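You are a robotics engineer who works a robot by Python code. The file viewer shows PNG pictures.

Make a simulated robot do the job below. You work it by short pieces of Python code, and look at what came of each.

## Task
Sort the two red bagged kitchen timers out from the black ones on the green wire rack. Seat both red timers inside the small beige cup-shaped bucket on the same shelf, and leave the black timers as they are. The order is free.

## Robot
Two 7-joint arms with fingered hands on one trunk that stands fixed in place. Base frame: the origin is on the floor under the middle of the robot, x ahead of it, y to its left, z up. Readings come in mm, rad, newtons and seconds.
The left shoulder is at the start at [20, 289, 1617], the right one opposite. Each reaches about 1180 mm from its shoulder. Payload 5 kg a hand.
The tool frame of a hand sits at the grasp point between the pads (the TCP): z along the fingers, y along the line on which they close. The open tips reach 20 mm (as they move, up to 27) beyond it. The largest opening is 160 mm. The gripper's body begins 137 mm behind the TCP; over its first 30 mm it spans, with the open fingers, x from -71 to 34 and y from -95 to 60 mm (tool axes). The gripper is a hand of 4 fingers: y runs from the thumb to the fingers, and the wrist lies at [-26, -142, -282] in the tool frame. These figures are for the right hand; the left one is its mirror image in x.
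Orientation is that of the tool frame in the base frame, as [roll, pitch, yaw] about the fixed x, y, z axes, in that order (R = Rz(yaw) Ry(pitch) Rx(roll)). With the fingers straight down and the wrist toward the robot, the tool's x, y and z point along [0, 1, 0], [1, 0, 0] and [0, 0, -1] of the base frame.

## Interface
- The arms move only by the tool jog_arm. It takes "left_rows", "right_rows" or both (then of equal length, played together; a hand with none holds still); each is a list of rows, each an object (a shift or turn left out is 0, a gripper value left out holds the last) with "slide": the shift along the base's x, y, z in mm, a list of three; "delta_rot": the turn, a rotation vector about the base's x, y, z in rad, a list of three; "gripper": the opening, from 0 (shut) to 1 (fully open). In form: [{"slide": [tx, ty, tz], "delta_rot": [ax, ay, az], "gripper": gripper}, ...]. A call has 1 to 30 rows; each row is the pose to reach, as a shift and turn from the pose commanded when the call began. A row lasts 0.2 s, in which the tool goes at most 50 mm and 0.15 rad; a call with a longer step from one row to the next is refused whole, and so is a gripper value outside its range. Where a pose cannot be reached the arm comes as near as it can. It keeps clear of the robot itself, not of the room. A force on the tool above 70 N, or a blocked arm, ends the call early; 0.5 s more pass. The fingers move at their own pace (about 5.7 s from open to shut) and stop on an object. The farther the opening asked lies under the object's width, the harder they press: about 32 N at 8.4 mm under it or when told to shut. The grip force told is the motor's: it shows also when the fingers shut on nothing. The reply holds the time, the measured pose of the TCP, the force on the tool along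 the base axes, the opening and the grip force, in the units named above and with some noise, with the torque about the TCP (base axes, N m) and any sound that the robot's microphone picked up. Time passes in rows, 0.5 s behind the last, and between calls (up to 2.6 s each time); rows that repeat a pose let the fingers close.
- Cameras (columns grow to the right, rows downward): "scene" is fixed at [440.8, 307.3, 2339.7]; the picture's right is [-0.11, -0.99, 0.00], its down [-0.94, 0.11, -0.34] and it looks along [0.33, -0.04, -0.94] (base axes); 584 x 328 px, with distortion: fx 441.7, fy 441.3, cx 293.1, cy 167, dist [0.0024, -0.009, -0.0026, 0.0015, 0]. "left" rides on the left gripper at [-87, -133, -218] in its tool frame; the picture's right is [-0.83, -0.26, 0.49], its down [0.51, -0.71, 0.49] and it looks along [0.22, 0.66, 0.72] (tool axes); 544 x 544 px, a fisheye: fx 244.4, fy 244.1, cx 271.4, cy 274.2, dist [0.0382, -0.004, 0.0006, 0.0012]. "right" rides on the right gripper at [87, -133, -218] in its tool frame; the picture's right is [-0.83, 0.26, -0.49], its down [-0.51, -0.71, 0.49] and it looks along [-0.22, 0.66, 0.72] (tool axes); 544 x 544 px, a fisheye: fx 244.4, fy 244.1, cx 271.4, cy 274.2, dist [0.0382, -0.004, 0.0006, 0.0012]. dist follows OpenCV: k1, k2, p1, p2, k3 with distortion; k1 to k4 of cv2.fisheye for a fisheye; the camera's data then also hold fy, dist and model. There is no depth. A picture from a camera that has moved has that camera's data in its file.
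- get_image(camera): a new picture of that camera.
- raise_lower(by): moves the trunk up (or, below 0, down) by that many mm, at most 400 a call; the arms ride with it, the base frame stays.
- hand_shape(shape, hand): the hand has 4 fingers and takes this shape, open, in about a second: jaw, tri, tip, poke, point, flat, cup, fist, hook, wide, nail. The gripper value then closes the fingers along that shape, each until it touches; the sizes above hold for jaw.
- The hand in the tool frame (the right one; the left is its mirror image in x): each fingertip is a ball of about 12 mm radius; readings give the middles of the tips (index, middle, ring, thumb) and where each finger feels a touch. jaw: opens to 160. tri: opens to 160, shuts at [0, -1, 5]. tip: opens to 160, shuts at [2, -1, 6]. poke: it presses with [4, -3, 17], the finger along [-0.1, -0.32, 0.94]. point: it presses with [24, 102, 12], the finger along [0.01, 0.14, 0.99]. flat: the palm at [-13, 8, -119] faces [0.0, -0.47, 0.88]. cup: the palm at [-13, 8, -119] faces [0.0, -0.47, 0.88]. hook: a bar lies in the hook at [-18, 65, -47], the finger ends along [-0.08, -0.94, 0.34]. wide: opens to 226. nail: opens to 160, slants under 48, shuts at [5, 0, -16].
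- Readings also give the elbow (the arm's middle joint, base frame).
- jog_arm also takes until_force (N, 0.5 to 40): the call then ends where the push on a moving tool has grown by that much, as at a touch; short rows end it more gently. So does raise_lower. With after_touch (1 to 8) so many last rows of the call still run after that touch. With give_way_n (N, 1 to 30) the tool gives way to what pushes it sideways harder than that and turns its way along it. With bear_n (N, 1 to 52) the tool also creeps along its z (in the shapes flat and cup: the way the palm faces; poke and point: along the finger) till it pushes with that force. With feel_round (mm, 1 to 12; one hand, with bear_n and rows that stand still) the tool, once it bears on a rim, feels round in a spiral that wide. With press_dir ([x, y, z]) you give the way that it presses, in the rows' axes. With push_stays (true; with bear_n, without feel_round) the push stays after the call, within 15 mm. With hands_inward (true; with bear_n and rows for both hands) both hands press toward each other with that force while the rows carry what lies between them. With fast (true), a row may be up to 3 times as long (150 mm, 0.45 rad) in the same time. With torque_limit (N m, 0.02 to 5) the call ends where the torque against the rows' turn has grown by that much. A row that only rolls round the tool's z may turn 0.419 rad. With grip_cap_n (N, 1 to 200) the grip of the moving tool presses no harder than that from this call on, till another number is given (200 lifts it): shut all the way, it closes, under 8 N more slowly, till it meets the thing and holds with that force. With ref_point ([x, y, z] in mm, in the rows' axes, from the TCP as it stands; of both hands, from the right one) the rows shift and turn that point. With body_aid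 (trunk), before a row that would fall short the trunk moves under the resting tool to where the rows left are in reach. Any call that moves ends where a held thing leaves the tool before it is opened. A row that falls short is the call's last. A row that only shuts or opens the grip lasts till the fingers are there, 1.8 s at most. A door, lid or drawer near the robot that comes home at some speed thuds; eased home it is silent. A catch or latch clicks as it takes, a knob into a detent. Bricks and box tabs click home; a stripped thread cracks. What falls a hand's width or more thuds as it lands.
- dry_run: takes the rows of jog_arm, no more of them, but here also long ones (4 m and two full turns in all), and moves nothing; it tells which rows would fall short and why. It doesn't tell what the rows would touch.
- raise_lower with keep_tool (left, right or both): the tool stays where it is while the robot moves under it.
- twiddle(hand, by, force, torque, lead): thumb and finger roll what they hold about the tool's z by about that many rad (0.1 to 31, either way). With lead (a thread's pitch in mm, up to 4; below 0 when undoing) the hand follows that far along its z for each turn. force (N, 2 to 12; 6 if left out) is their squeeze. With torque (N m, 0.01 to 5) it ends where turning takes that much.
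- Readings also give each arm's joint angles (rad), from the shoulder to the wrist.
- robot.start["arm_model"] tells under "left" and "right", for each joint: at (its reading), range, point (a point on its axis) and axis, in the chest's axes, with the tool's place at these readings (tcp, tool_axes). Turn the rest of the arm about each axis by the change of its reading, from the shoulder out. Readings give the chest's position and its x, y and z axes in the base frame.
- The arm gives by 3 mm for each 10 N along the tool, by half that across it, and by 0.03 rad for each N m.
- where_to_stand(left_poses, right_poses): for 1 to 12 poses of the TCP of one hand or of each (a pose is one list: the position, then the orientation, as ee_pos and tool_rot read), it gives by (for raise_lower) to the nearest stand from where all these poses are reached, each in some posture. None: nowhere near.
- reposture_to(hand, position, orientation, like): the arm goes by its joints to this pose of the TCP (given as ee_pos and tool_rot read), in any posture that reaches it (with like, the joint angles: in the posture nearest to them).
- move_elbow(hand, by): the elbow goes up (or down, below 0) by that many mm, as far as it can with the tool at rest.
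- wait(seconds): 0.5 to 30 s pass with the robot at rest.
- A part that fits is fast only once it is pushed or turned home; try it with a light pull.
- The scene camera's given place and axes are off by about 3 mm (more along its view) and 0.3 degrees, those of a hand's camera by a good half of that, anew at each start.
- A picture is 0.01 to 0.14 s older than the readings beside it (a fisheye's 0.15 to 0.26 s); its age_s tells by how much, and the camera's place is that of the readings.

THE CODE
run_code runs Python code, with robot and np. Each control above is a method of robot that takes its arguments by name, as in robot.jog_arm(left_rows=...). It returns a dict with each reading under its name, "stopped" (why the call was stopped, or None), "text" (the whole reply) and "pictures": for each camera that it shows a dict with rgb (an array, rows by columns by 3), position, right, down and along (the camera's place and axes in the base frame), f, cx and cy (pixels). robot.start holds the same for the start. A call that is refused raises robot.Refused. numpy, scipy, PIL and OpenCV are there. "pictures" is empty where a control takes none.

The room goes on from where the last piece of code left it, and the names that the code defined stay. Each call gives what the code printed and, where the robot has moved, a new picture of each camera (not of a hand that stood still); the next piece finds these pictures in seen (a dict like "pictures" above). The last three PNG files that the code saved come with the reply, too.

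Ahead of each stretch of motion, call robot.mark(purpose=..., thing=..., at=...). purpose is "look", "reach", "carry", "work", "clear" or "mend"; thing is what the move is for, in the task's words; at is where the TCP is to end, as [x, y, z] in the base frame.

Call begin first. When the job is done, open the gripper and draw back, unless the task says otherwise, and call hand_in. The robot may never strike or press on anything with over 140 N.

Request:
begin()

```text
The code runs in /workdir/runs/start0.
time: 0.0
left_ee_pos: [595.1, 580.7, 1713.1]
left_tool_rot: [-3.141, 0.003, 1.569]
left_wrist_force: [-0.3, -0.8, 0.2]
left_torque: [-0.01, 0.02, 0.0]
left_finger_gap: 159.4
left_finger_force: 0.0
left_shape: jaw
left_fingertips: [[-10.2, 90.1, 6.0], [18.7, 91.6, 5.9], [48.7, 92.5, 0.3], [-0.3, -93.5, 2.7]]
left_joint angles: [2.606, -0.197, -1.192, 1.597, -1.955, 1.283, 1.869]
left_elbow: [256.9, 231.9, 1991.7]
right_ee_pos: [601.9, -19.4, 1701.2]
right_tool_rot: [3.141, -0.002, 1.568]
right_wrist_force: [0.5, 0.4, -0.2]
right_torque: [0.05, -0.02, -0.02]
right_finger_gap: 159.6
right_finger_force: 0.1
right_shape: jaw
right_fingertips: [[11.1, 90.5, 5.2], [-19.2, 91.8, 5.8], [-48.4, 93.4, 0.0], [0.0, -93.4, 3.6]]
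right_joint angles: [2.573, 0.368, 1.208, 1.723, 1.869, 1.304, -1.885]
right_elbow: [259.5, -420.3, 1971.0]
trunk travel left (down, up): [-619.0, 71.0]
chest position: [9.8, 3.0, 1616.4]
chest axes: [[1.0, 0.0, -0.0066], [0.0, 1.0, -0.0016], [0.0066, 0.0016, 1.0]]
at 0 s; pictures: scene, right, left
```

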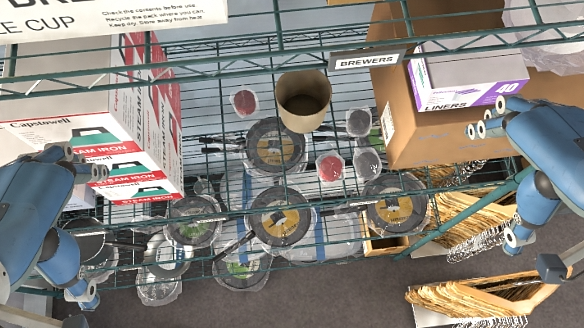

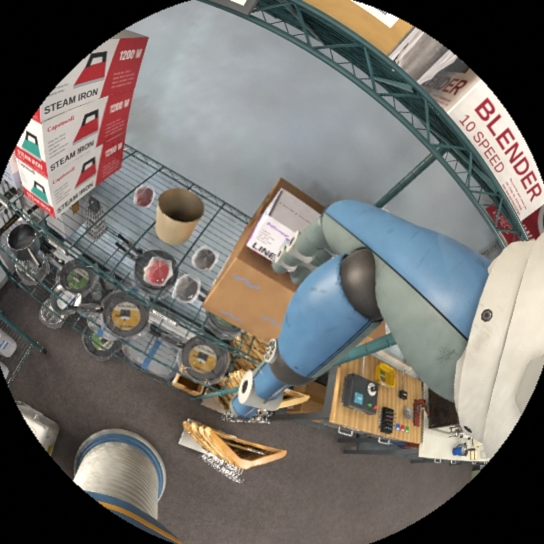

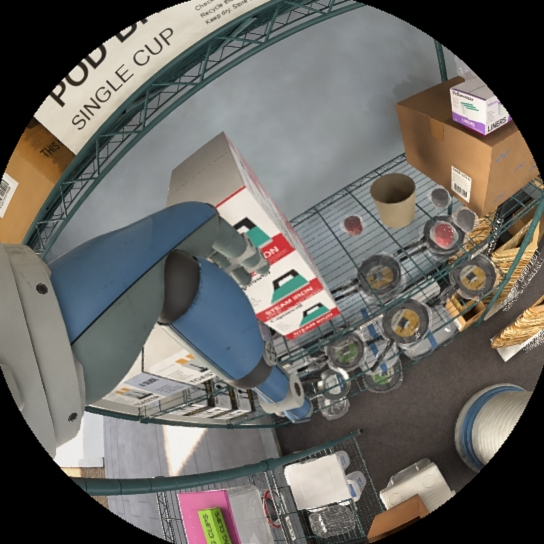

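```python
import cv2, os
from PIL import Image
S=robot.start
print(S.keys())
P0=S['pictures']
for k,p in P0.items():
    print(k,{a:b for a,b in p.items() if a!='rgb'})
print(S['arm_model'])
def crop(p,box,scale,name):
    im=Image.fromarray(np.array(p['rgb']).astype(np.uint8)).crop(box)
    im=im.resize((im.width*scale,im.height*scale),Image.BICUBIC); im.save(name)
crop(P0['scene'],(0,0,584,328),3,'a.png')
crop(P0['right'],(90,150,290,350),5,'b.png')
crop(P0['left'],(320,120,520,320),5,'c.png')
print(os.getcwd())
```

```text
dict_keys(['stopped', 'text', 'time', 'left_ee_pos', 'left_tool_rot', 'left_wrist_force', 'left_torque', 'left_finger_gap', 'left_finger_force', 'left_shape', 'left_fingertips', 'left_joint angles', 'left_elbow', 'right_ee_pos', 'right_tool_rot', 'right_wrist_force', 'right_torque', 'right_finger_gap', 'right_finger_force', 'right_shape', 'right_fingertips', 'right_joint angles', 'right_elbow', 'trunk travel left (down, up)', 'chest position', 'chest axes', 'pictures', 'arm_model'])
scene {'position': array([ 440.8,  307.3, 2339.7]), 'right': array([-0.1132, -0.9936,  0.    ]), 'down': array([-0.9357,  0.1066, -0.3364]), 'along': array([ 0.3342, -0.0381, -0.9417]), 'f': 441.7, 'cx': 293.1, 'cy': 167.0, 'fy': 441.3, 'dist': array([ 0.0024, -0.009 , -0.0026,  0.0015,  0.    ]), 'model': 'radial', 'age_s': 0.038}
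right {'position': array([ 468. ,   67.1, 1918.9]), 'right': array([ 0.2578, -0.8344,  0.4871]), 'down': array([-0.7105, -0.5053, -0.4898]), 'along': array([ 0.6549, -0.2198, -0.7231]), 'f': 244.4, 'cx': 271.4, 'cy': 274.2, 'fy': 244.1, 'dist': array([ 0.0382, -0.004 ,  0.0006,  0.0012]), 'model': 'fisheye', 'age_s': 0.252}
left {'position': array([ 462. ,  495.8, 1932. ]), 'right': array([-0.2615, -0.8342, -0.4856]), 'down': array([-0.7083,  0.5077, -0.4905]), 'along': array([ 0.6557,  0.2157, -0.7235]), 'f': 244.4, 'cx': 271.4, 'cy': 274.2, 'fy': 244.1, 'dist': array([ 0.0382, -0.004 ,  0.0006,  0.0012]), 'model': 'fisheye', 'age_s': 0.206}
{'left': {'at': [2.60613, -0.19792, -1.19241, 1.59715, -1.95564, 1.28334, 1.86995], 'range': [[-1.15192, 2.96706], [-0.40143, 2.56563], [-2.56563, 2.56563], [0.03491, 2.51327], [-2.86234, 2.86234], [-2.00713, 2.00713], [-3.00197, 3.00197]], 'point': [[9.3, 205.6, 1.3], [9.3, 286.4, 1.5], [75.7, 259.8, 115.0], [244.8, 229.4, 378.9], [314.9, 344.4, 401.7], [426.6, 601.5, 387.8], [460.2, 601.6, 344.3]], 'axis': [[0.0, -1.0, -0.0016], [-0.8634, -0.0008, 0.5046], [-0.4947, 0.1981, -0.8462], [-0.7656, 0.3613, 0.5322], [-0.398, -0.9161, 0.0494], [-0.7559, 0.2969, -0.5835], [-0.6114, -0.0012, 0.7913]], 'slides': [False, False, False, False, False, False, False], 'tcp': [572.4, 575.6, 107.5], 'tool_axes': [[0.0011, 1.0, 0.0023], [0.9999, -0.0011, 0.012], [0.012, 0.0023, -0.9999]]}, 'right': {'at': [2.57244, 0.36879, 1.20847, 1.72351, 1.86837, 1.30376, -1.88548], 'range': [[-1.15192, 2.96706], [-0.40143, 2.56563], [-2.56563, 2.56563], [0.03491, 2.51327], [-2.86234, 2.86234], [-2.00713, 2.00713], [-3.00197, 3.00197]], 'point': [[9.3, -210.9, 0.7], [9.3, -291.7, 0.5], [76.1, -340.2, 106.3], [248.4, -423.3, 356.5], [320.6, -309.9, 380.9], [432.4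, -52.6, 374.2], [466.1, -52.5, 330.7]], 'axis': [[0.0, -1.0, -0.0016], [0.8459, 0.0009, -0.5333], [0.4975, -0.3617, 0.7884], [-0.7228, 0.3297, 0.6073], [0.3984, 0.9169, -0.0236], [-0.7518, 0.3117, -0.5811], [0.6119, 0.0015, -0.7909]], 'slides': [False, False, False, False, False, False, False], 'tcp': [578.5, -25.6, 94.2], 'tool_axes': [[0.0009, 1.0, 0.0025], [0.9999, -0.0009, 0.0127], [0.0127, 0.0025, -0.9999]]}}
/workdir/runs/start0
at 0 s; pictures: a.png, b.png, c.png
```

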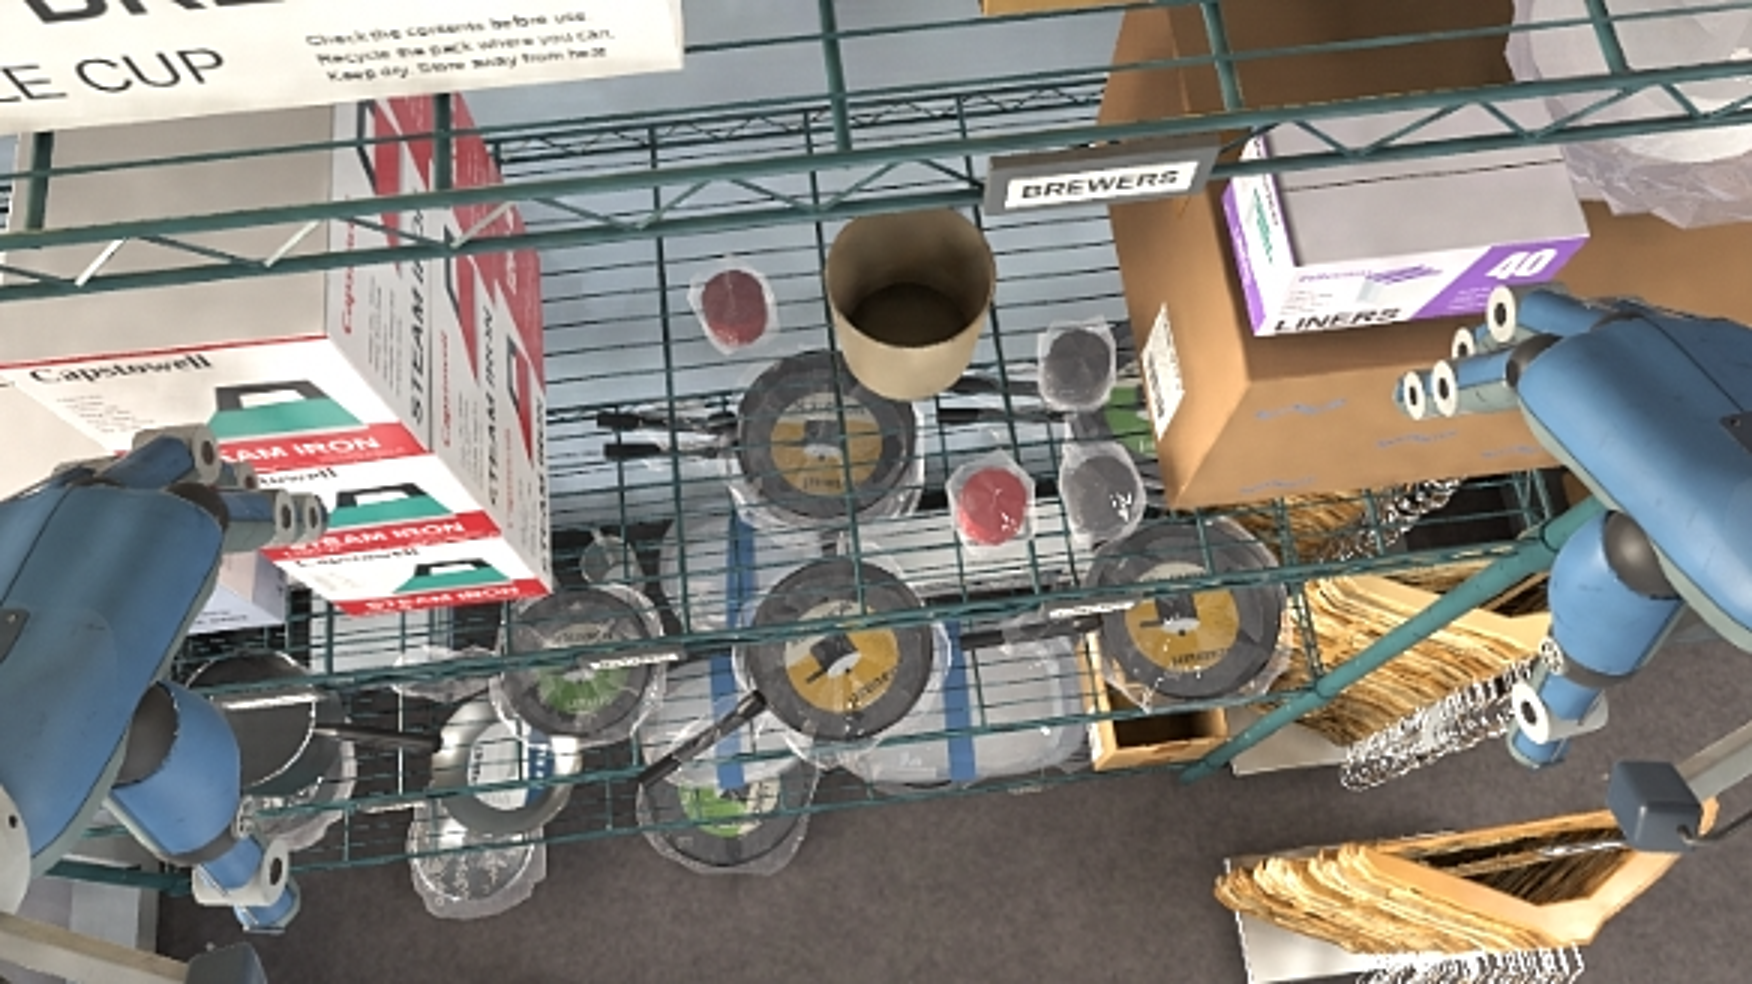

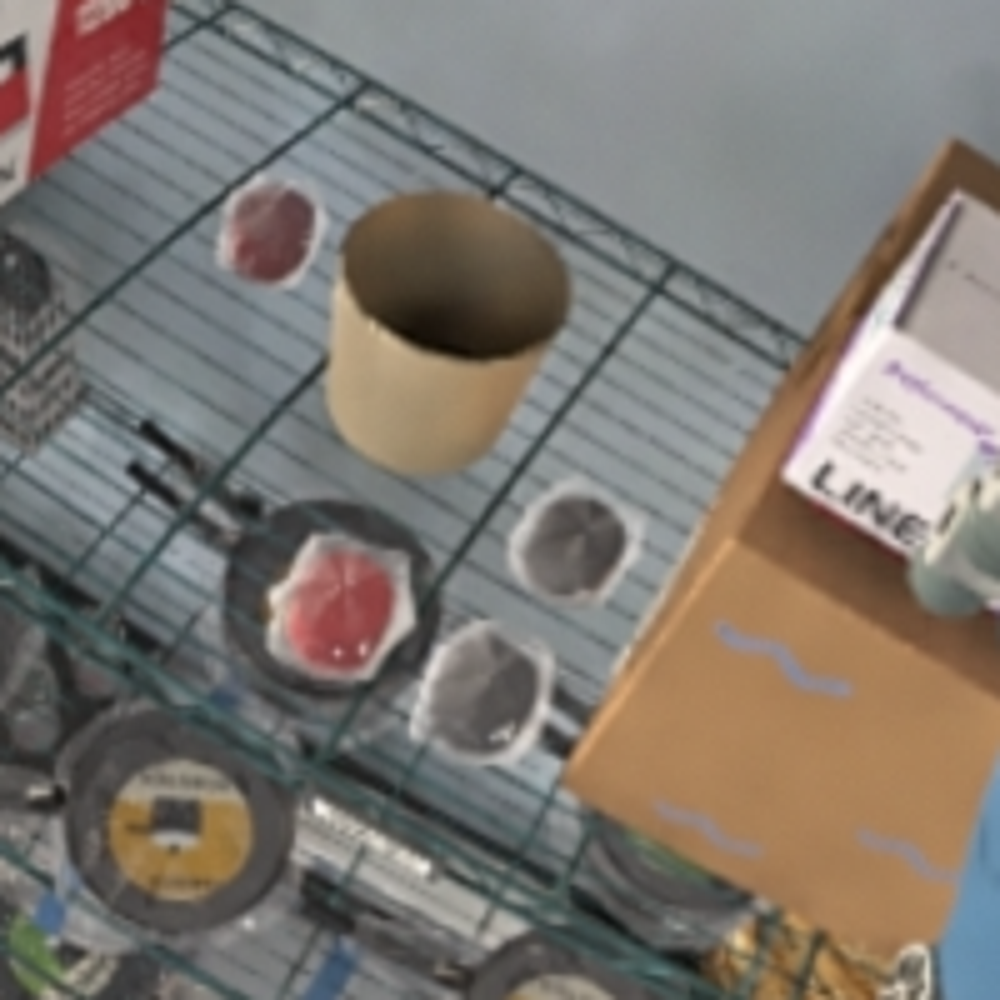

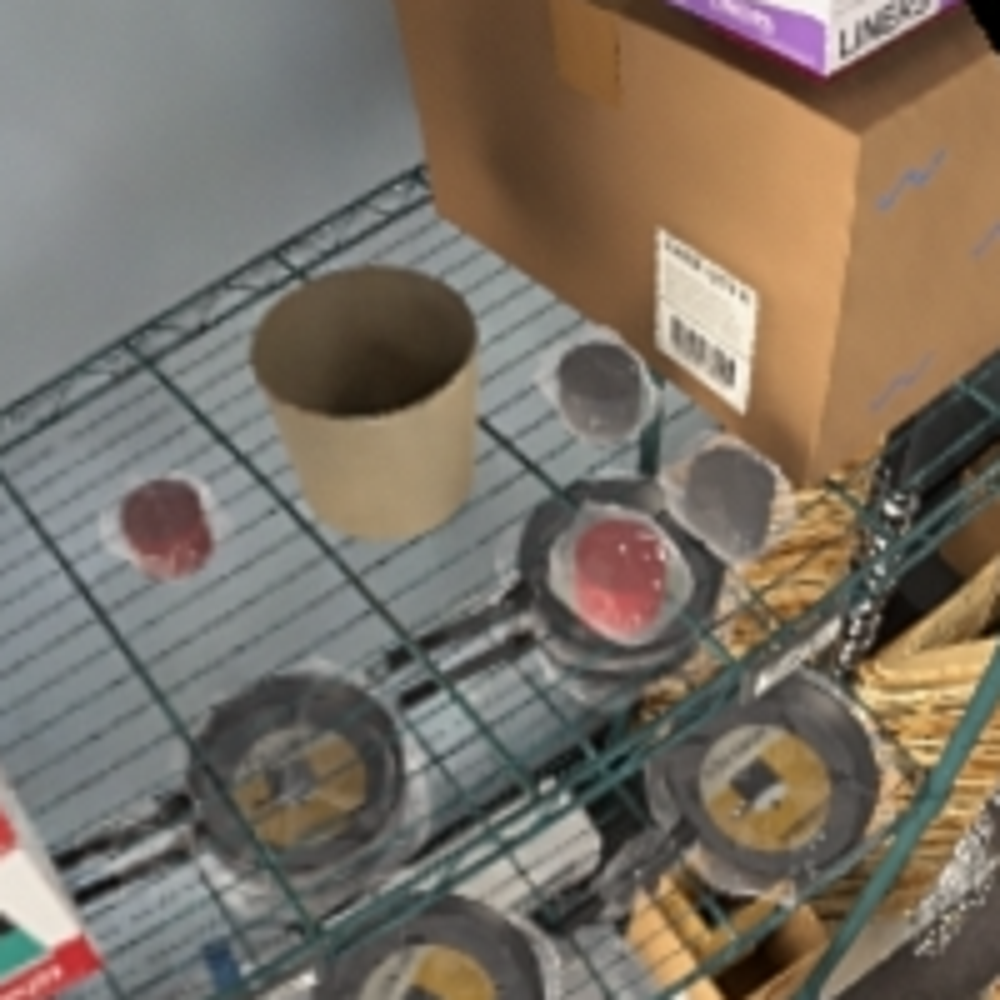

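```python
from scipy.spatial.transform import Rotation as Rot
from scipy.optimize import least_squares
def Kmat(p): return np.array([[p['f'],0,p['cx']],[0,p['fy'],p['cy']],[0,0,1.]])
def Rc(p): return np.array([p['right'],p['down'],p['along']])
def ray(p,uv):
    pt=np.array([[uv]],float)
    if p['model']=='fisheye': n=cv2.fisheye.undistortPoints(pt,Kmat(p),np.array(p['dist'],float))[0,0]
    else: n=cv2.undistortPoints(pt,Kmat(p),np.array(p['dist'],float))[0,0]
    d=Rc(p).T@np.array([n[0],n[1],1]); return np.array(p['position'],float),d/np.linalg.norm(d)
def proj(p,X):
    X=np.atleast_2d(np.array(X,float)); c=(X-p['position'])@Rc(p).T
    if p['model']=='fisheye':
        r=np.hypot(c[:,0],c[:,1])+1e-9; th=np.arctan2(r,c[:,2]); k=p['dist']
        td=th*(1+k[0]*th**2+k[1]*th**4+k[2]*th**6+k[3]*th**8)
        return np.c_[p['f']*td*c[:,0]/r+p['cx'],p['fy']*td*c[:,1]/r+p['cy']]
    return cv2.projectPoints(c,np.zeros(3),np.zeros(3),Kmat(p),np.array(p['dist'],float))[0][:,0]
def tri(obs):
    A=np.zeros((3,3));b=np.zeros(3)
    for p,uv in obs:
        o,d=ray(p,uv);M=np.eye(3)-np.outer(d,d);A+=M;b+=M@o
    X=np.linalg.solve(A,b)
    return X.round(1),[np.round(proj(p,X)[0]-uv,1).tolist() for p,uv in obs]
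def onz(p,uv,z):
    o,d=ray(p,uv);return (o+d*(z-o[2])/d[2]).round(1)
def sA(u,v): return (P0['scene'],((u+.5)/3-.5,(v+.5)/3-.5))
def sB(u,v): return (P0['right'],(90+(u+.5)/5-.5,150+(v+.5)/5-.5))
def sC(u,v): return (P0['left'],(320+(u+.5)/5-.5,120+(v+.5)/5-.5))
print('red far',tri([sA(735,307),sB(272,236),sC(166,527)]))
print('red near',tri([sA(992,506),sB(338,608),sC(620,576)]))
print('blk far',tri([sA(1078,367),sB(574,547),sC(600,388)]))
print('blk near',tri([sA(1101,497),sB(484,697),sC(728,499)]))
print('rim',tri([sA(911,276),sB(457,275),sC(364,341)]))
print('box corner top',tri([sA(1251,381),sB(735,540),sC(860,137)]))
print('box corner bottom',tri([sA(1170,509),sB(565,775),sC(812,490)]))
print('liners corner',tri([sA(1257,336),sB(783,473),sC(828,78)]))
crop(P0['scene'],(210,50,410,200),8,'a.png')
crop(P0['right'],(0,0,544,544),3,'b.png')
crop(P0['left'],(0,0,544,544),3,'c.png')
```

```text
red far (array([ 969.5,  366.1, 1368. ]), [[0.5, -0.5], [-0.1, -0.4], [0.2, 0.6]])
red near (array([ 771. ,  182.9, 1373.8]), [[-0.0, -0.2], [-0.2, 0.3], [-0.0, -0.2]])
blk far (array([ 879.5,   97.9, 1376.2]), [[0.1, -0.2], [-0.0, -0.1], [0.2, 0.2]])
blk near (array([ 770.8,   97.1, 1373. ]), [[0.1, -0.9], [-0.4, 0.1], [0.5, 0.3]])
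rim (array([ 932.2,  227.4, 1456.6]), [[0.3, -0.4], [-0.2, -0.2], [0.2, 0.2]])
box corner top (array([ 760.6,   38.1, 1585.7]), [[0.2, 0.6], [0.1, 0.0], [-0.4, -0.3]])
box corner bottom (array([ 757.4,   42.3, 1361. ]), [[0.4, -0.3], [-1.2, 1.4], [-0.7, -1.2]])
liners corner (array([ 781.9,   35.7, 1605.6]), [[-0.1, 0.4], [0.1, 0.4], [-0.4, -0.5]])
at 0 s; pictures: a.png, b.png, c.png
```

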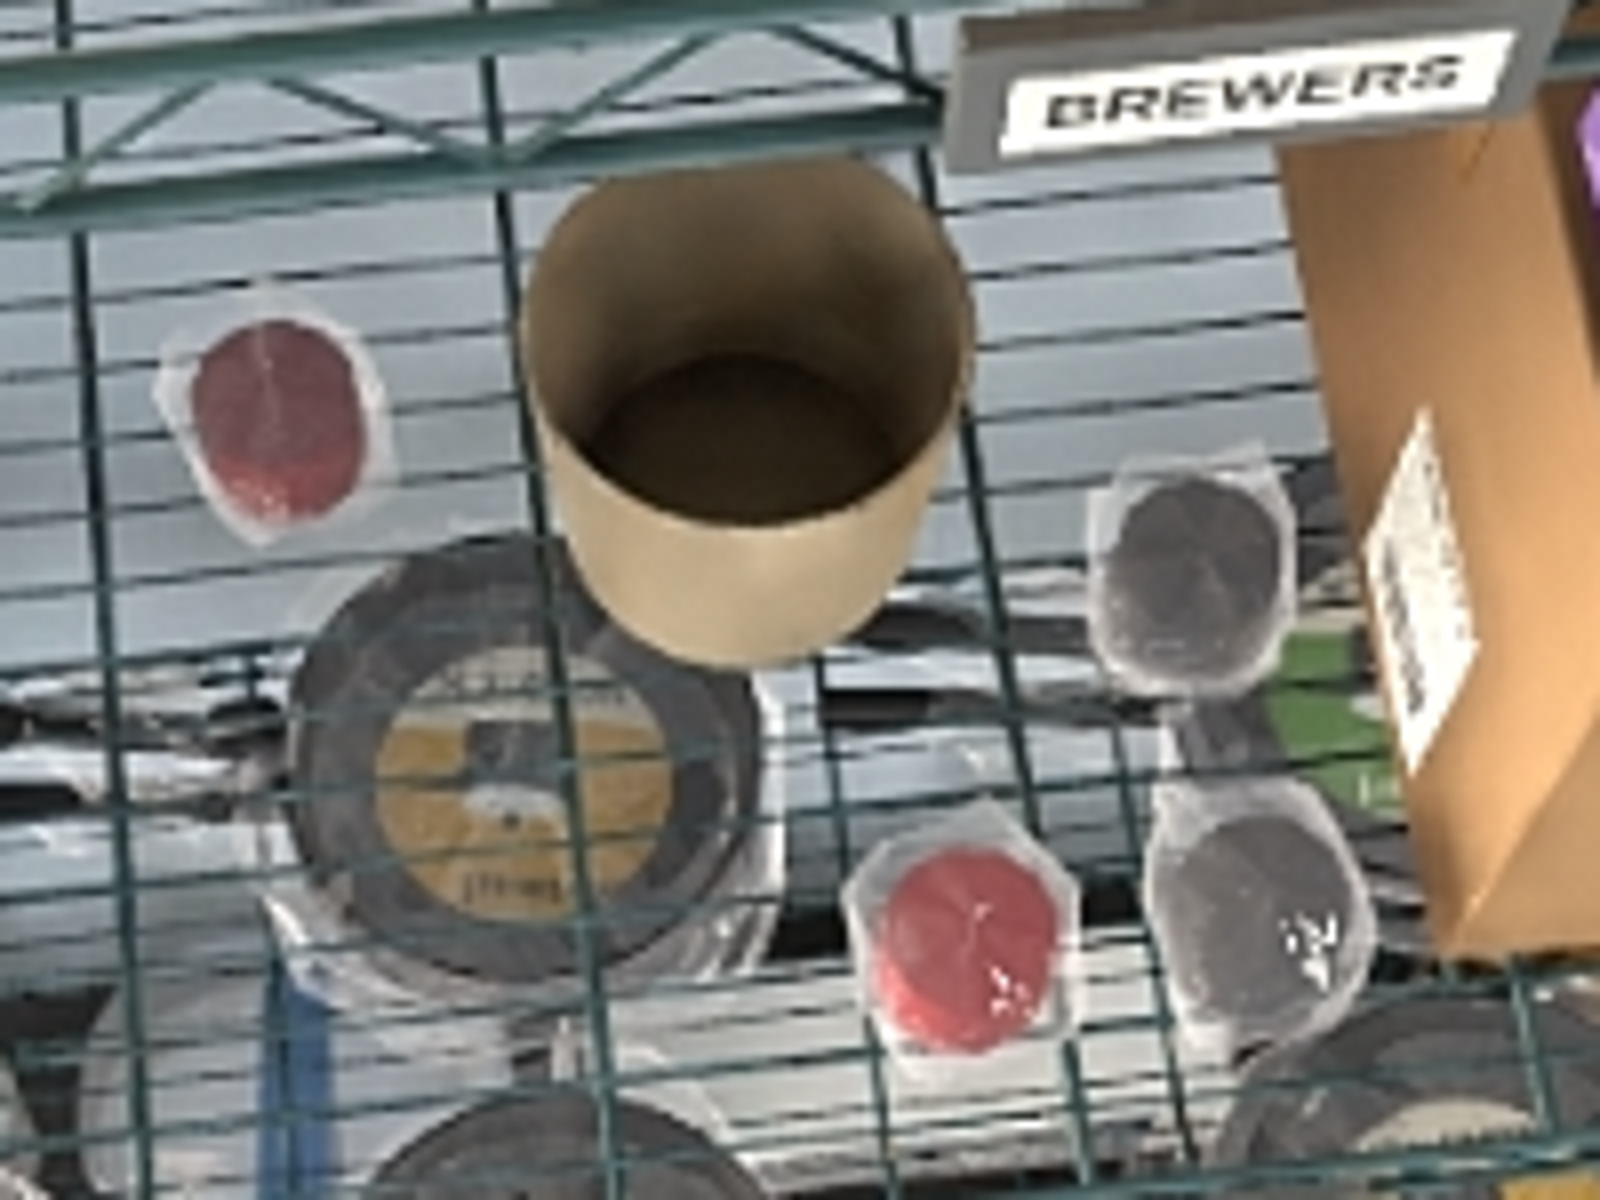

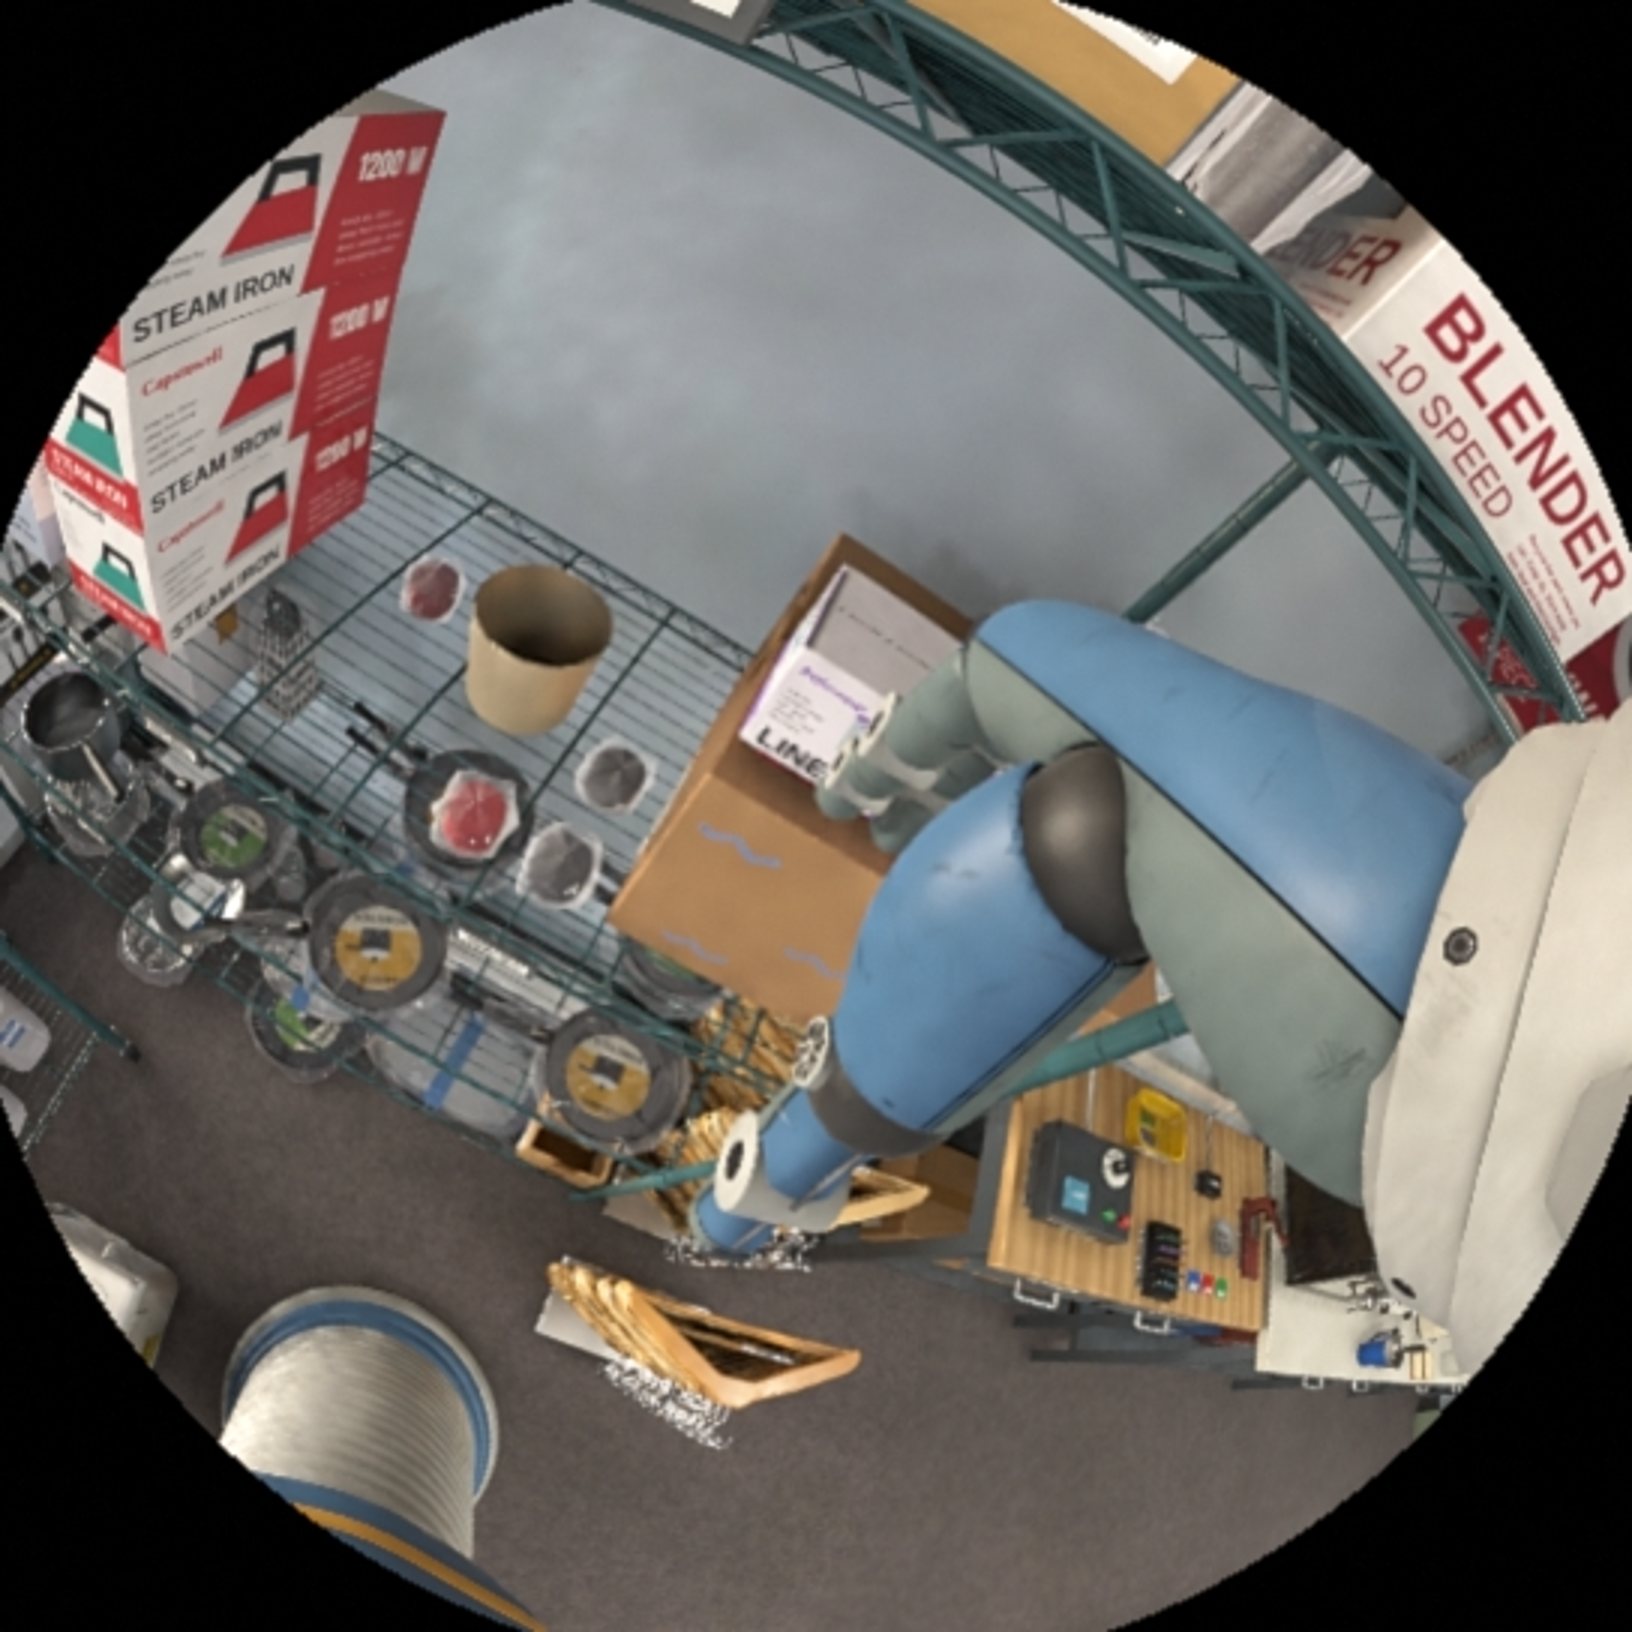

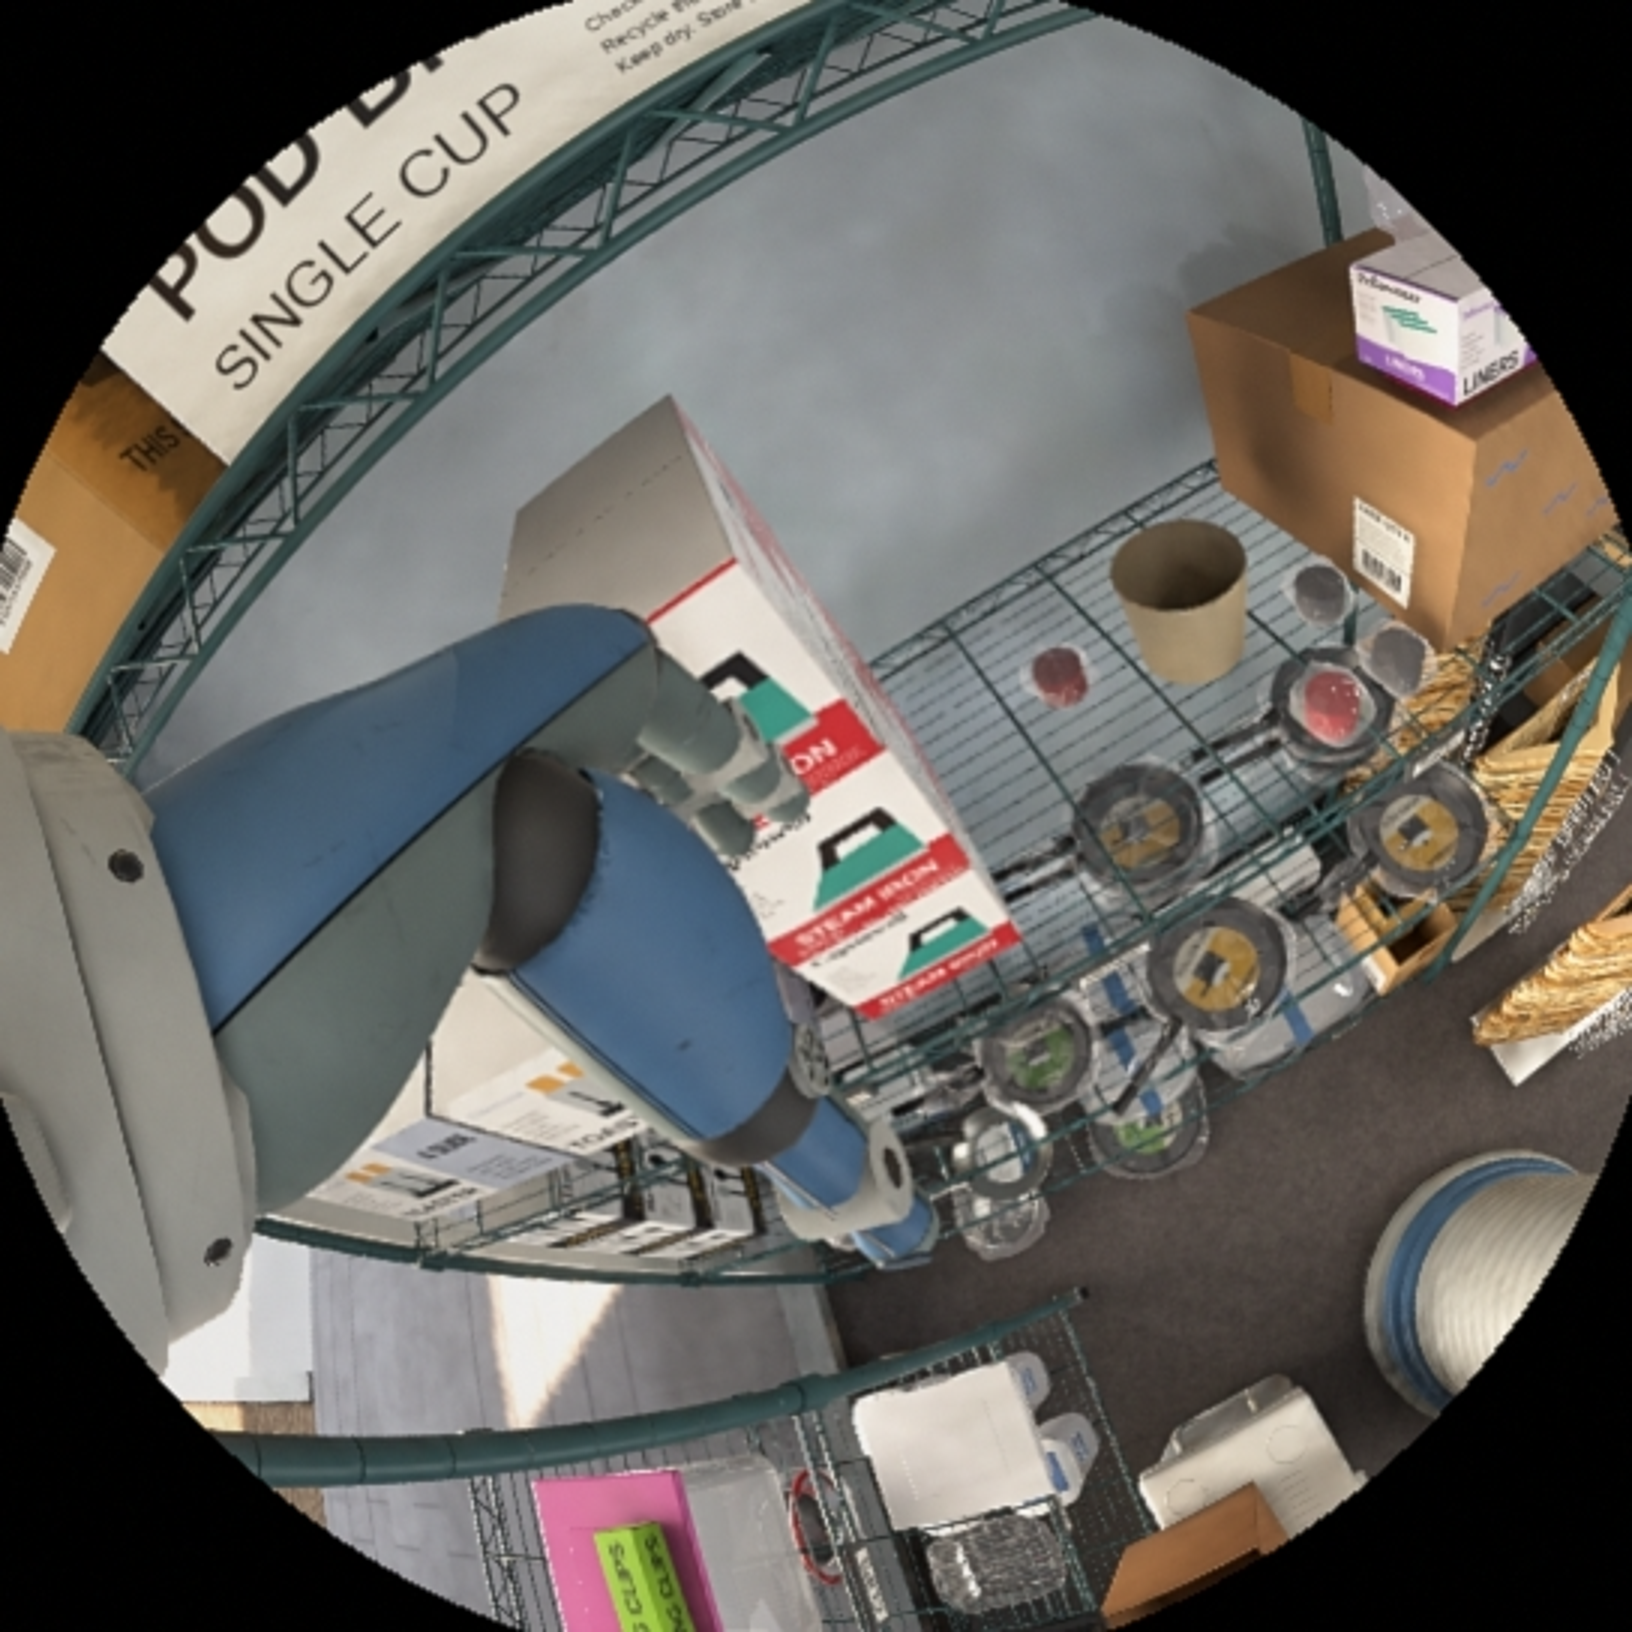

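```python
def sR(u,v): return (P0['right'],((u+.5)/3-.5,(v+.5)/3-.5))
def sL(u,v): return (P0['left'],((u+.5)/3-.5,(v+.5)/3-.5))
def sZ(u,v): return (P0['scene'],(210+(u+.5)/8-.5,50+(v+.5)/8-.5))
print('iron bottom front',tri([sA(553,593),sR(166,653),sL(1022,943)]))
print('iron top front',tri([sA(327,336),sL(735,558)]))
print('iron top back',tri([sR(446,112),sL(670,394)]))
print('brown top back',tri([sR(842,532),sL(1187,314)]))
print('liners top front',tri([sA(1293,265),sR(806,648),sL(1456,300)]))
print('liners top back',tri([sR(845,566),sL(1351,265)]))
print('label right-bottom',tri([sA(1200,196),sR(748,44)]))
# upper rail as a line along y
def line_y(obs):
    def f(q):
        r=[]
        for p,uv in obs:
            o,d=ray(p,uv); ax=np.array([q[2],1,0]); n=np.cross(d,ax); n/=np.linalg.norm(n)
            r.append(n@(np.array([q[0],300,q[1]])-o))
        return r
    s=least_squares(f,[700,1900,0]); return s.x.round(3),s.fun.round(1)
print('upper low rail',line_y([sA(80,287),sA(450,249),sA(830,212),sA(1540,138),sR(925,150),sR(1300,455),sR(1130,290),sL(800,133),sL(430,400),sL(610,243),sL(185,690)]))
print('shelf front top rail',line_y([sA(400,665),sA(700,635),sA(1000,600),sA(1400,555),sB(0,578),sB(300,770),sC(310,935),sC(540,795),sC(740,665)]))
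# shelf wires
print('back crosswire',tri([sB(362,92),sC(130,348),sA(653,128)]))
print('back crosswire',tri([sR(488,505),sL(945,627),sA(653,128)]))
print('back crosswire2',tri([sB(510,178),sC(130,348),sA(808,112)]))
print('back crosswire3',tri([sB(672,270),sC(280,255),sA(958,97)]))
for z in (1456.6,):
    pts=np.array([onz(*sZ(u,v),z) for u,v in [(522,330),(975,330),(750,528),(580,470),(920,455),(590,185),(900,185)]])
    s=least_squares(lambda q:np.hypot(pts[:,0]-q[0],pts[:,1]-q[1])-q[2],[930,227,60]);print('rim',s.x,s.fun)
print('base front',onz(*sZ(735,668),1355),'inner back',onz(*sZ(745,355),1358))
print('red far l/r',onz(*sZ(192,400),1380),onz(*sZ(364,400),1380),onz(*sZ(277,320),1380),onz(*sZ(285,520),1355))
print('red near l/r',onz(*sZ(880,935),1385),onz(*sZ(1060,925),1385),onz(*sZ(970,846),1385),onz(*sZ(955,1053),1355))
```

```text
iron bottom front (array([ 747.9,  530.2, 1347.7]), [[-0.8, -0.3], [-0.5, 0.9], [0.2, -0.9]])
iron top front (array([ 746.6,  530.9, 1788. ]), [[-0.3, -0.1], [0.3, -0.1]])
iron top back (array([1046. ,  528.3, 1788.3]), [[0.2, -0.3], [0.2, 0.3]])
brown top back (array([1109.9,   40. , 1585.5]), [[0.0, 0.0], [0.0, -0.0]])
liners top front (array([ 783.9,   35.1, 1687.6]), [[1.2, 0.7], [0.2, -1.2], [-0.4, 0.6]])
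liners top back (array([ 878.2,   35.9, 1688.2]), [[0.4, -0.5], [0.3, 0.5]])
label right-bottom (array([ 694.4,  160.5, 1921. ]), [[0.5, -0.4], [-0.7, 0.0]])
upper low rail (array([ 7.036880e+02,  1.920006e+03, -3.000000e-03]), array([ 0.2, -0.2,  0.3, -0.1,  2.2,  1.5,  0.8, -1.1, -0.9, -3.2,  0.6]))
shelf front top rail (array([7.030590e+02, 1.343065e+03, 2.000000e-03]), array([-0.2,  1.4, -0.5, -1.4,  4.1,  3. , -4.1, -2.7,  0.5]))
back crosswire (array([1035.6,  366.2, 1469.6]), [[0.2, -7.0], [-12.3, 2.0], [21.0, 12.5]])
back crosswire (array([1171.2,  428.4, 1335.4]), [[0.4, -0.2], [-0.2, 0.1], [0.1, 0.5]])
back crosswire2 (array([1167.4,  290.4, 1340.5]), [[0.9, -0.5], [-0.1, 0.2], [-0.3, 1.0]])
back crosswire3 (array([1165.7,  152.7, 1345.3]), [[0.2, -0.6], [-0.3, 0.4], [0.9, 0.4]])
rim [934.83075817 228.95333526  63.84123633] [-0.52196647  0.80438144 -0.58113982  1.14314085 -0.60878915 -0.09182797
 -0.14379887]
base front [ 875.1  237.4 1355. ] inner back [ 979.7  221.7 1358. ]
red far l/r [ 971.4  393.1 1380. ] [ 965.5  340.9 1380. ] [ 996.   365.2 1380. ] [ 940.4  369.6 1355. ]
red near l/r [ 774.1  208.2 1385. ] [ 771.2  156.4 1385. ] [ 798.3  178.6 1385. ] [ 745.7  188.1 1355. ]
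at 0 s; pictures: none, as the robot has not moved
```

```python
from scipy.interpolate import CubicSpline, PchipInterpolator
R0=np.array([[0,1,0],[1,0,0],[0,0,-1.]])  # columns: tool x,y,z
def Rtool(yaw=0,tilt=0):
    return Rot.from_euler('z',yaw).as_matrix()@Rot.from_euler('y',-tilt).as_matrix()@R0
cmd={'p':np.array(S['left_ee_pos'],float),'R':Rot.from_euler('xyz',S['left_tool_rot']).as_matrix(),'g':1.0}
def bez(ctrl,t):
    c=[np.array(x,float) for x in ctrl]
    while len(c)>1: c=[(1-t)*a+t*b for a,b in zip(c[:-1],c[1:])]
    return c[0]
def plan(ctrl,R1=None,g1=None,n=None,vmax=42):
    p0=cmd['p'];R1=cmd['R'] if R1 is None else R1
    T=np.linspace(0,1,400);C=np.array([bez([p0]+list(ctrl),t) for t in T])
    s=np.r_[0,np.cumsum(np.linalg.norm(np.diff(C,axis=0),axis=1))]
    rv=Rot.from_matrix(R1@cmd['R'].T).as_rotvec()
    if n is None: n=int(max(np.ceil(1.5*s[-1]/vmax),np.ceil(1.5*np.linalg.norm(rv)/0.13),3))
    rows=[]
    for i in range(1,n+1):
        u=i/n;e=u*u*(3-2*u)
        p=np.array([np.interp(e*s[-1],s,C[:,k]) for k in range(3)])
        r={'slide':(p-p0).tolist(),'delta_rot':(rv*e).tolist()}
        if g1 is not None: r['gripper']=float(cmd['g']+(g1-cmd['g'])*min(1,u*1.3))
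        rows.append(r)
    return rows
def go(rows,**kw):
    r=robot.jog_arm(left_rows=rows,**kw)
    if r['stopped'] is None:
        cmd['p']=cmd['p']+np.array(rows[-1].get('slide',[0,0,0]));cmd['R']=Rot.from_rotvec(rows[-1].get('delta_rot',[0,0,0])).as_matrix()@cmd['R']
    else:
        cmd['p']=np.array(r['left_ee_pos'],float);cmd['R']=Rot.from_euler('xyz',r['left_tool_rot']).as_matrix()
    for x in rows:
        if 'gripper' in x: cmd['g']=x['gripper']
    show(r);return r
def show(r): print('stopped:',r['stopped']);print('\n'.join(l for l in r['text'].split('\n') if not l.startswith('right_')))
p0=cmd['p']
wp=[(600,400,1660),(700,220,1540),(771,179,1450),(771,179,1372),(771,179,1500),(935,225,1500),(935,225,1400),(935,225,1500),(970,362,1500),(970,362,1372)]
d=robot.dry_run(left_rows=[{'slide':(np.array(w)-p0).tolist()} for w in wp]);print(d['text'])
rows=plan([(590,330,1680),(740,179,1600),(765,179,1450)],R0,0.62)
for r in rows: print((p0+r['slide']).round(),round(r['gripper'],2))
print(robot.dry_run(left_rows=rows)['text'])
```

```text
every row is in reach
left fingertips at the last pose, as now bent (base frame): [[1059.0, 350.0, 1369.0], [1060.0, 380.0, 1368.0], [1061.0, 409.0, 1374.0], [875.0, 361.0, 1371.0]]
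[ 595.  577. 1713.] 0.98
[ 595.  565. 1711.] 0.95
[ 595.  547. 1708.] 0.93
[ 597.  523. 1704.] 0.9
[ 599.  495. 1699.] 0.88
[ 604.  462. 1692.] 0.85
[ 612.  428. 1683.] 0.83
[ 622.  391. 1673.] 0.8
[ 635.  355. 1660.] 0.78
[ 651.  319. 1644.] 0.75
[ 669.  286. 1626.] 0.73
[ 687.  256. 1605.] 0.7
[ 706.  231. 1581.] 0.68
[ 723.  211. 1556.] 0.65
[ 738.  196. 1530.] 0.63
[ 749.  187. 1505.] 0.62
[ 757.  182. 1483.] 0.62
[ 762.  180. 1465.] 0.62
[ 764.  179. 1454.] 0.62
[ 765.  179. 1450.] 0.62
every row is in reach
left fingertips at the last pose, as now bent (base frame): [[854.0, 167.0, 1447.0], [855.0, 197.0, 1446.0], [856.0, 226.0, 1452.0], [670.0, 178.0, 1449.0]]
at 0 s; pictures: scene
```

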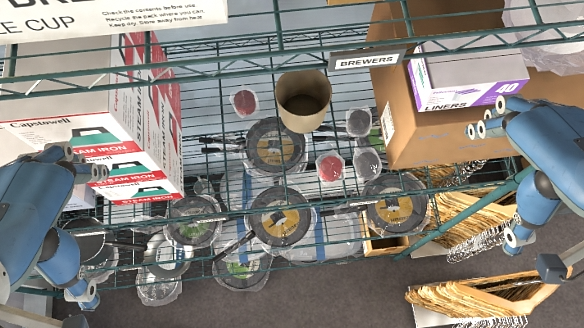

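```python
robot.mark(purpose='reach',thing='near red bagged kitchen timer',at=[771,179,1375])
r=robot.hand_shape(shape='tri',hand='left');show(r)
```

```text
stopped: None
time: 0.9
left_ee_pos: [594.7, 580.8, 1713.1]
left_tool_rot: [-3.141, 0.003, 1.57]
left_wrist_force: [0.7, -0.2, 0.0]
left_torque: [0.0, 0.01, 0.01]
left_finger_gap: 157.8
left_finger_force: 0.0
left_shape: tri
left_fingertips: [[-14.6, 91.2, 5.1], [14.8, 92.3, 5.6], [45.1, -10.6, -83.5], [-0.3, -93.5, 2.7]]
left_joint angles: [2.606, -0.197, -1.192, 1.597, -1.957, 1.285, 1.871]
left_elbow: [256.9, 231.9, 1991.7]
trunk travel left (down, up): [-619.0, 71.0]
chest position: [9.6, 3.1, 1616.4]
chest axes: [[1.0, 0.0, -0.0065], [0.0, 1.0, -0.0017], [0.0065, 0.0017, 1.0]]
at 1 s; pictures: scene
```

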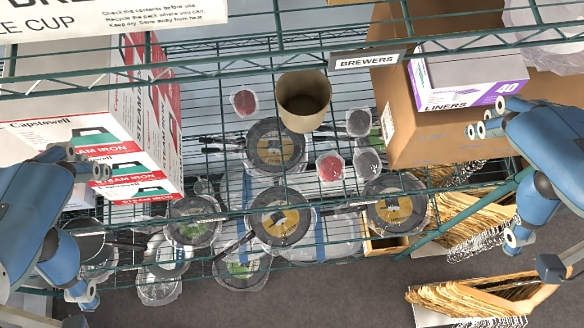

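```python
robot.mark(purpose='reach',thing='near red bagged kitchen timer',at=[771,183,1375])
rows=plan([(590,330,1680),(755,183,1610),(769,183,1455)],R0,0.62)
r=go(rows)
```

```text
stopped: None
time: 6.4
left_ee_pos: [765.8, 181.6, 1457.5]
left_tool_rot: [-3.141, -0.005, 1.568]
left_wrist_force: [0.0, 1.4, 0.3]
left_torque: [-0.01, -0.04, -0.04]
left_finger_gap: 99.3
left_finger_force: 0.2
left_shape: tri
left_fingertips: [[-15.6, 62.5, 6.6], [16.0, 61.4, 6.5], [45.2, -11.8, -87.4], [0.2, -63.3, 5.5]]
left_joint angles: [2.599, -0.363, -0.161, 1.73, -2.194, 0.347, 2.503]
left_elbow: [265.5, 136.0, 1957.7]
left joints allow a turn about the tool's z of: [2.094, 0.0]
trunk travel left (down, up): [-619.0, 71.0]
chest position: [11.6, -1.0, 1615.9]
chest axes: [[1.0, 0.0, -0.0071], [0.0, 1.0, 0.0004], [0.0071, -0.0004, 1.0]]
at 6 s; pictures: scene, left
```

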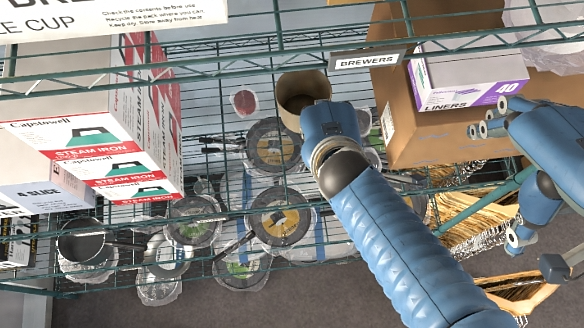

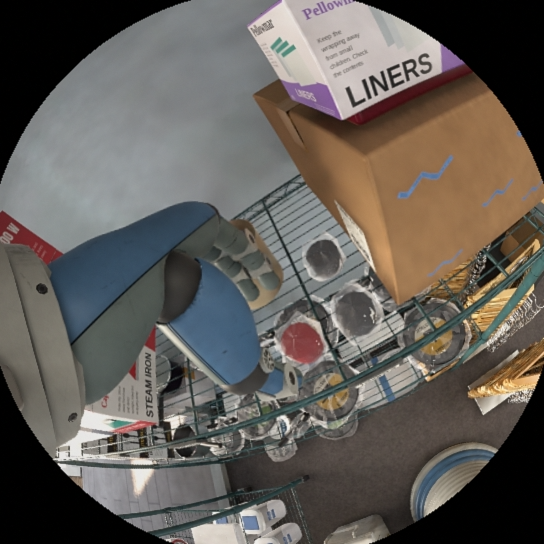

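```python
P1={'left':robot.get_image(camera='left')['pictures']['left'],'right':robot.get_image(camera='right')['pictures']['right']}
def redhull(p,X,rad):
    uv=proj(p,X)[0];sc=6
    x0,y0=int(uv[0]-rad),int(uv[1]-rad)
    im=np.array(p['rgb']).astype(np.float32)[y0:y0+2*rad,x0:x0+2*rad]
    im=cv2.resize(im,None,fx=sc,fy=sc,interpolation=cv2.INTER_CUBIC)
    red=(im[...,0]-im[...,1])/(im.sum(2)+1)
    c=np.median(red[rad*sc-15:rad*sc+15,rad*sc-15:rad*sc+15])
    m=(red>c*0.55).astype(np.uint8)
    cs,_=cv2.findContours(m,cv2.RETR_EXTERNAL,cv2.CHAIN_APPROX_NONE)
    cc=max(cs,key=cv2.contourArea)[:,0]
    return (cc+.5)/sc-.5+[x0,y0]
A=np.linspace(0,2*np.pi,48,endpoint=False);D=np.c_[np.cos(A),np.sin(A)]
def circ(x,y,z,r): return np.c_[x+r*np.cos(A),y+r*np.sin(A),np.full(len(A),z)]
def fitcyl(views,X):
    hs=[(p,(redhull(p,X,rad)@D.T).max(0)) for p,rad in views]
    def f(q):
        pts=np.r_[circ(q[0],q[1],q[2],q[4]),circ(q[0],q[1],q[3],q[4])]
        return np.concatenate([(proj(p,pts)@D.T).max(0)-h for p,h in hs])
    s=least_squares(f,[X[0],X[1],X[2]-15,X[2]+15,26]);return s.x.round(1),np.std(s.fun).round(2)
print(fitcyl([(P0['scene'],20),(P0['left'],20),(P0['right'],20),(P1['left'],34)],[771,183,1373]))
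print(fitcyl([(P0['scene'],20),(P0['left'],18),(P0['right'],18)],[969.5,366,1370]))
def over(p,box,sc,name,polys=[],pts=[]):
    im=Image.fromarray(np.array(p['rgb']).astype(np.uint8)).crop(box)
    im=np.array(im.resize((im.width*sc,im.height*sc),Image.BICUBIC))
    for P in polys:
        uv=(proj(p,P)-box[:2]+.5)*sc-.5
        cv2.polylines(im,[uv.round().astype(np.int32)],True,(0,255,0),1)
    for X in pts:
        uv=(proj(p,X)[0]-box[:2]+.5)*sc-.5
        cv2.circle(im,tuple(int(v) for v in uv.round()),4,(255,255,0),-1)
    Image.fromarray(im).save(name)
def tips(r):
    R=Rot.from_euler('xyz',r['left_tool_rot']).as_matrix();return np.array(r['left_ee_pos'])+np.array(r['left_fingertips'])@R.T
q=fitcyl([(P0['scene'],20),(P0['left'],20),(P0['right'],20),(P1['left'],34)],[771,183,1373])[0]
over(P1['left'],(190,200,410,420),5,'a.png',[circ(q[0],q[1],q[2],q[4]),circ(q[0],q[1],q[3],q[4])],tips(r))
over(P1['right'],(0,100,300,400),4,'b.png',[],tips(r))
```

```text
(array([ 772.3,  182.1, 1351.8, 1385.8,   24.3]), np.float64(0.54))
(array([ 967.4,  366.7, 1353. , 1384.7,   24. ]), np.float64(0.47))
at 6 s; pictures: a.png, b.png
```

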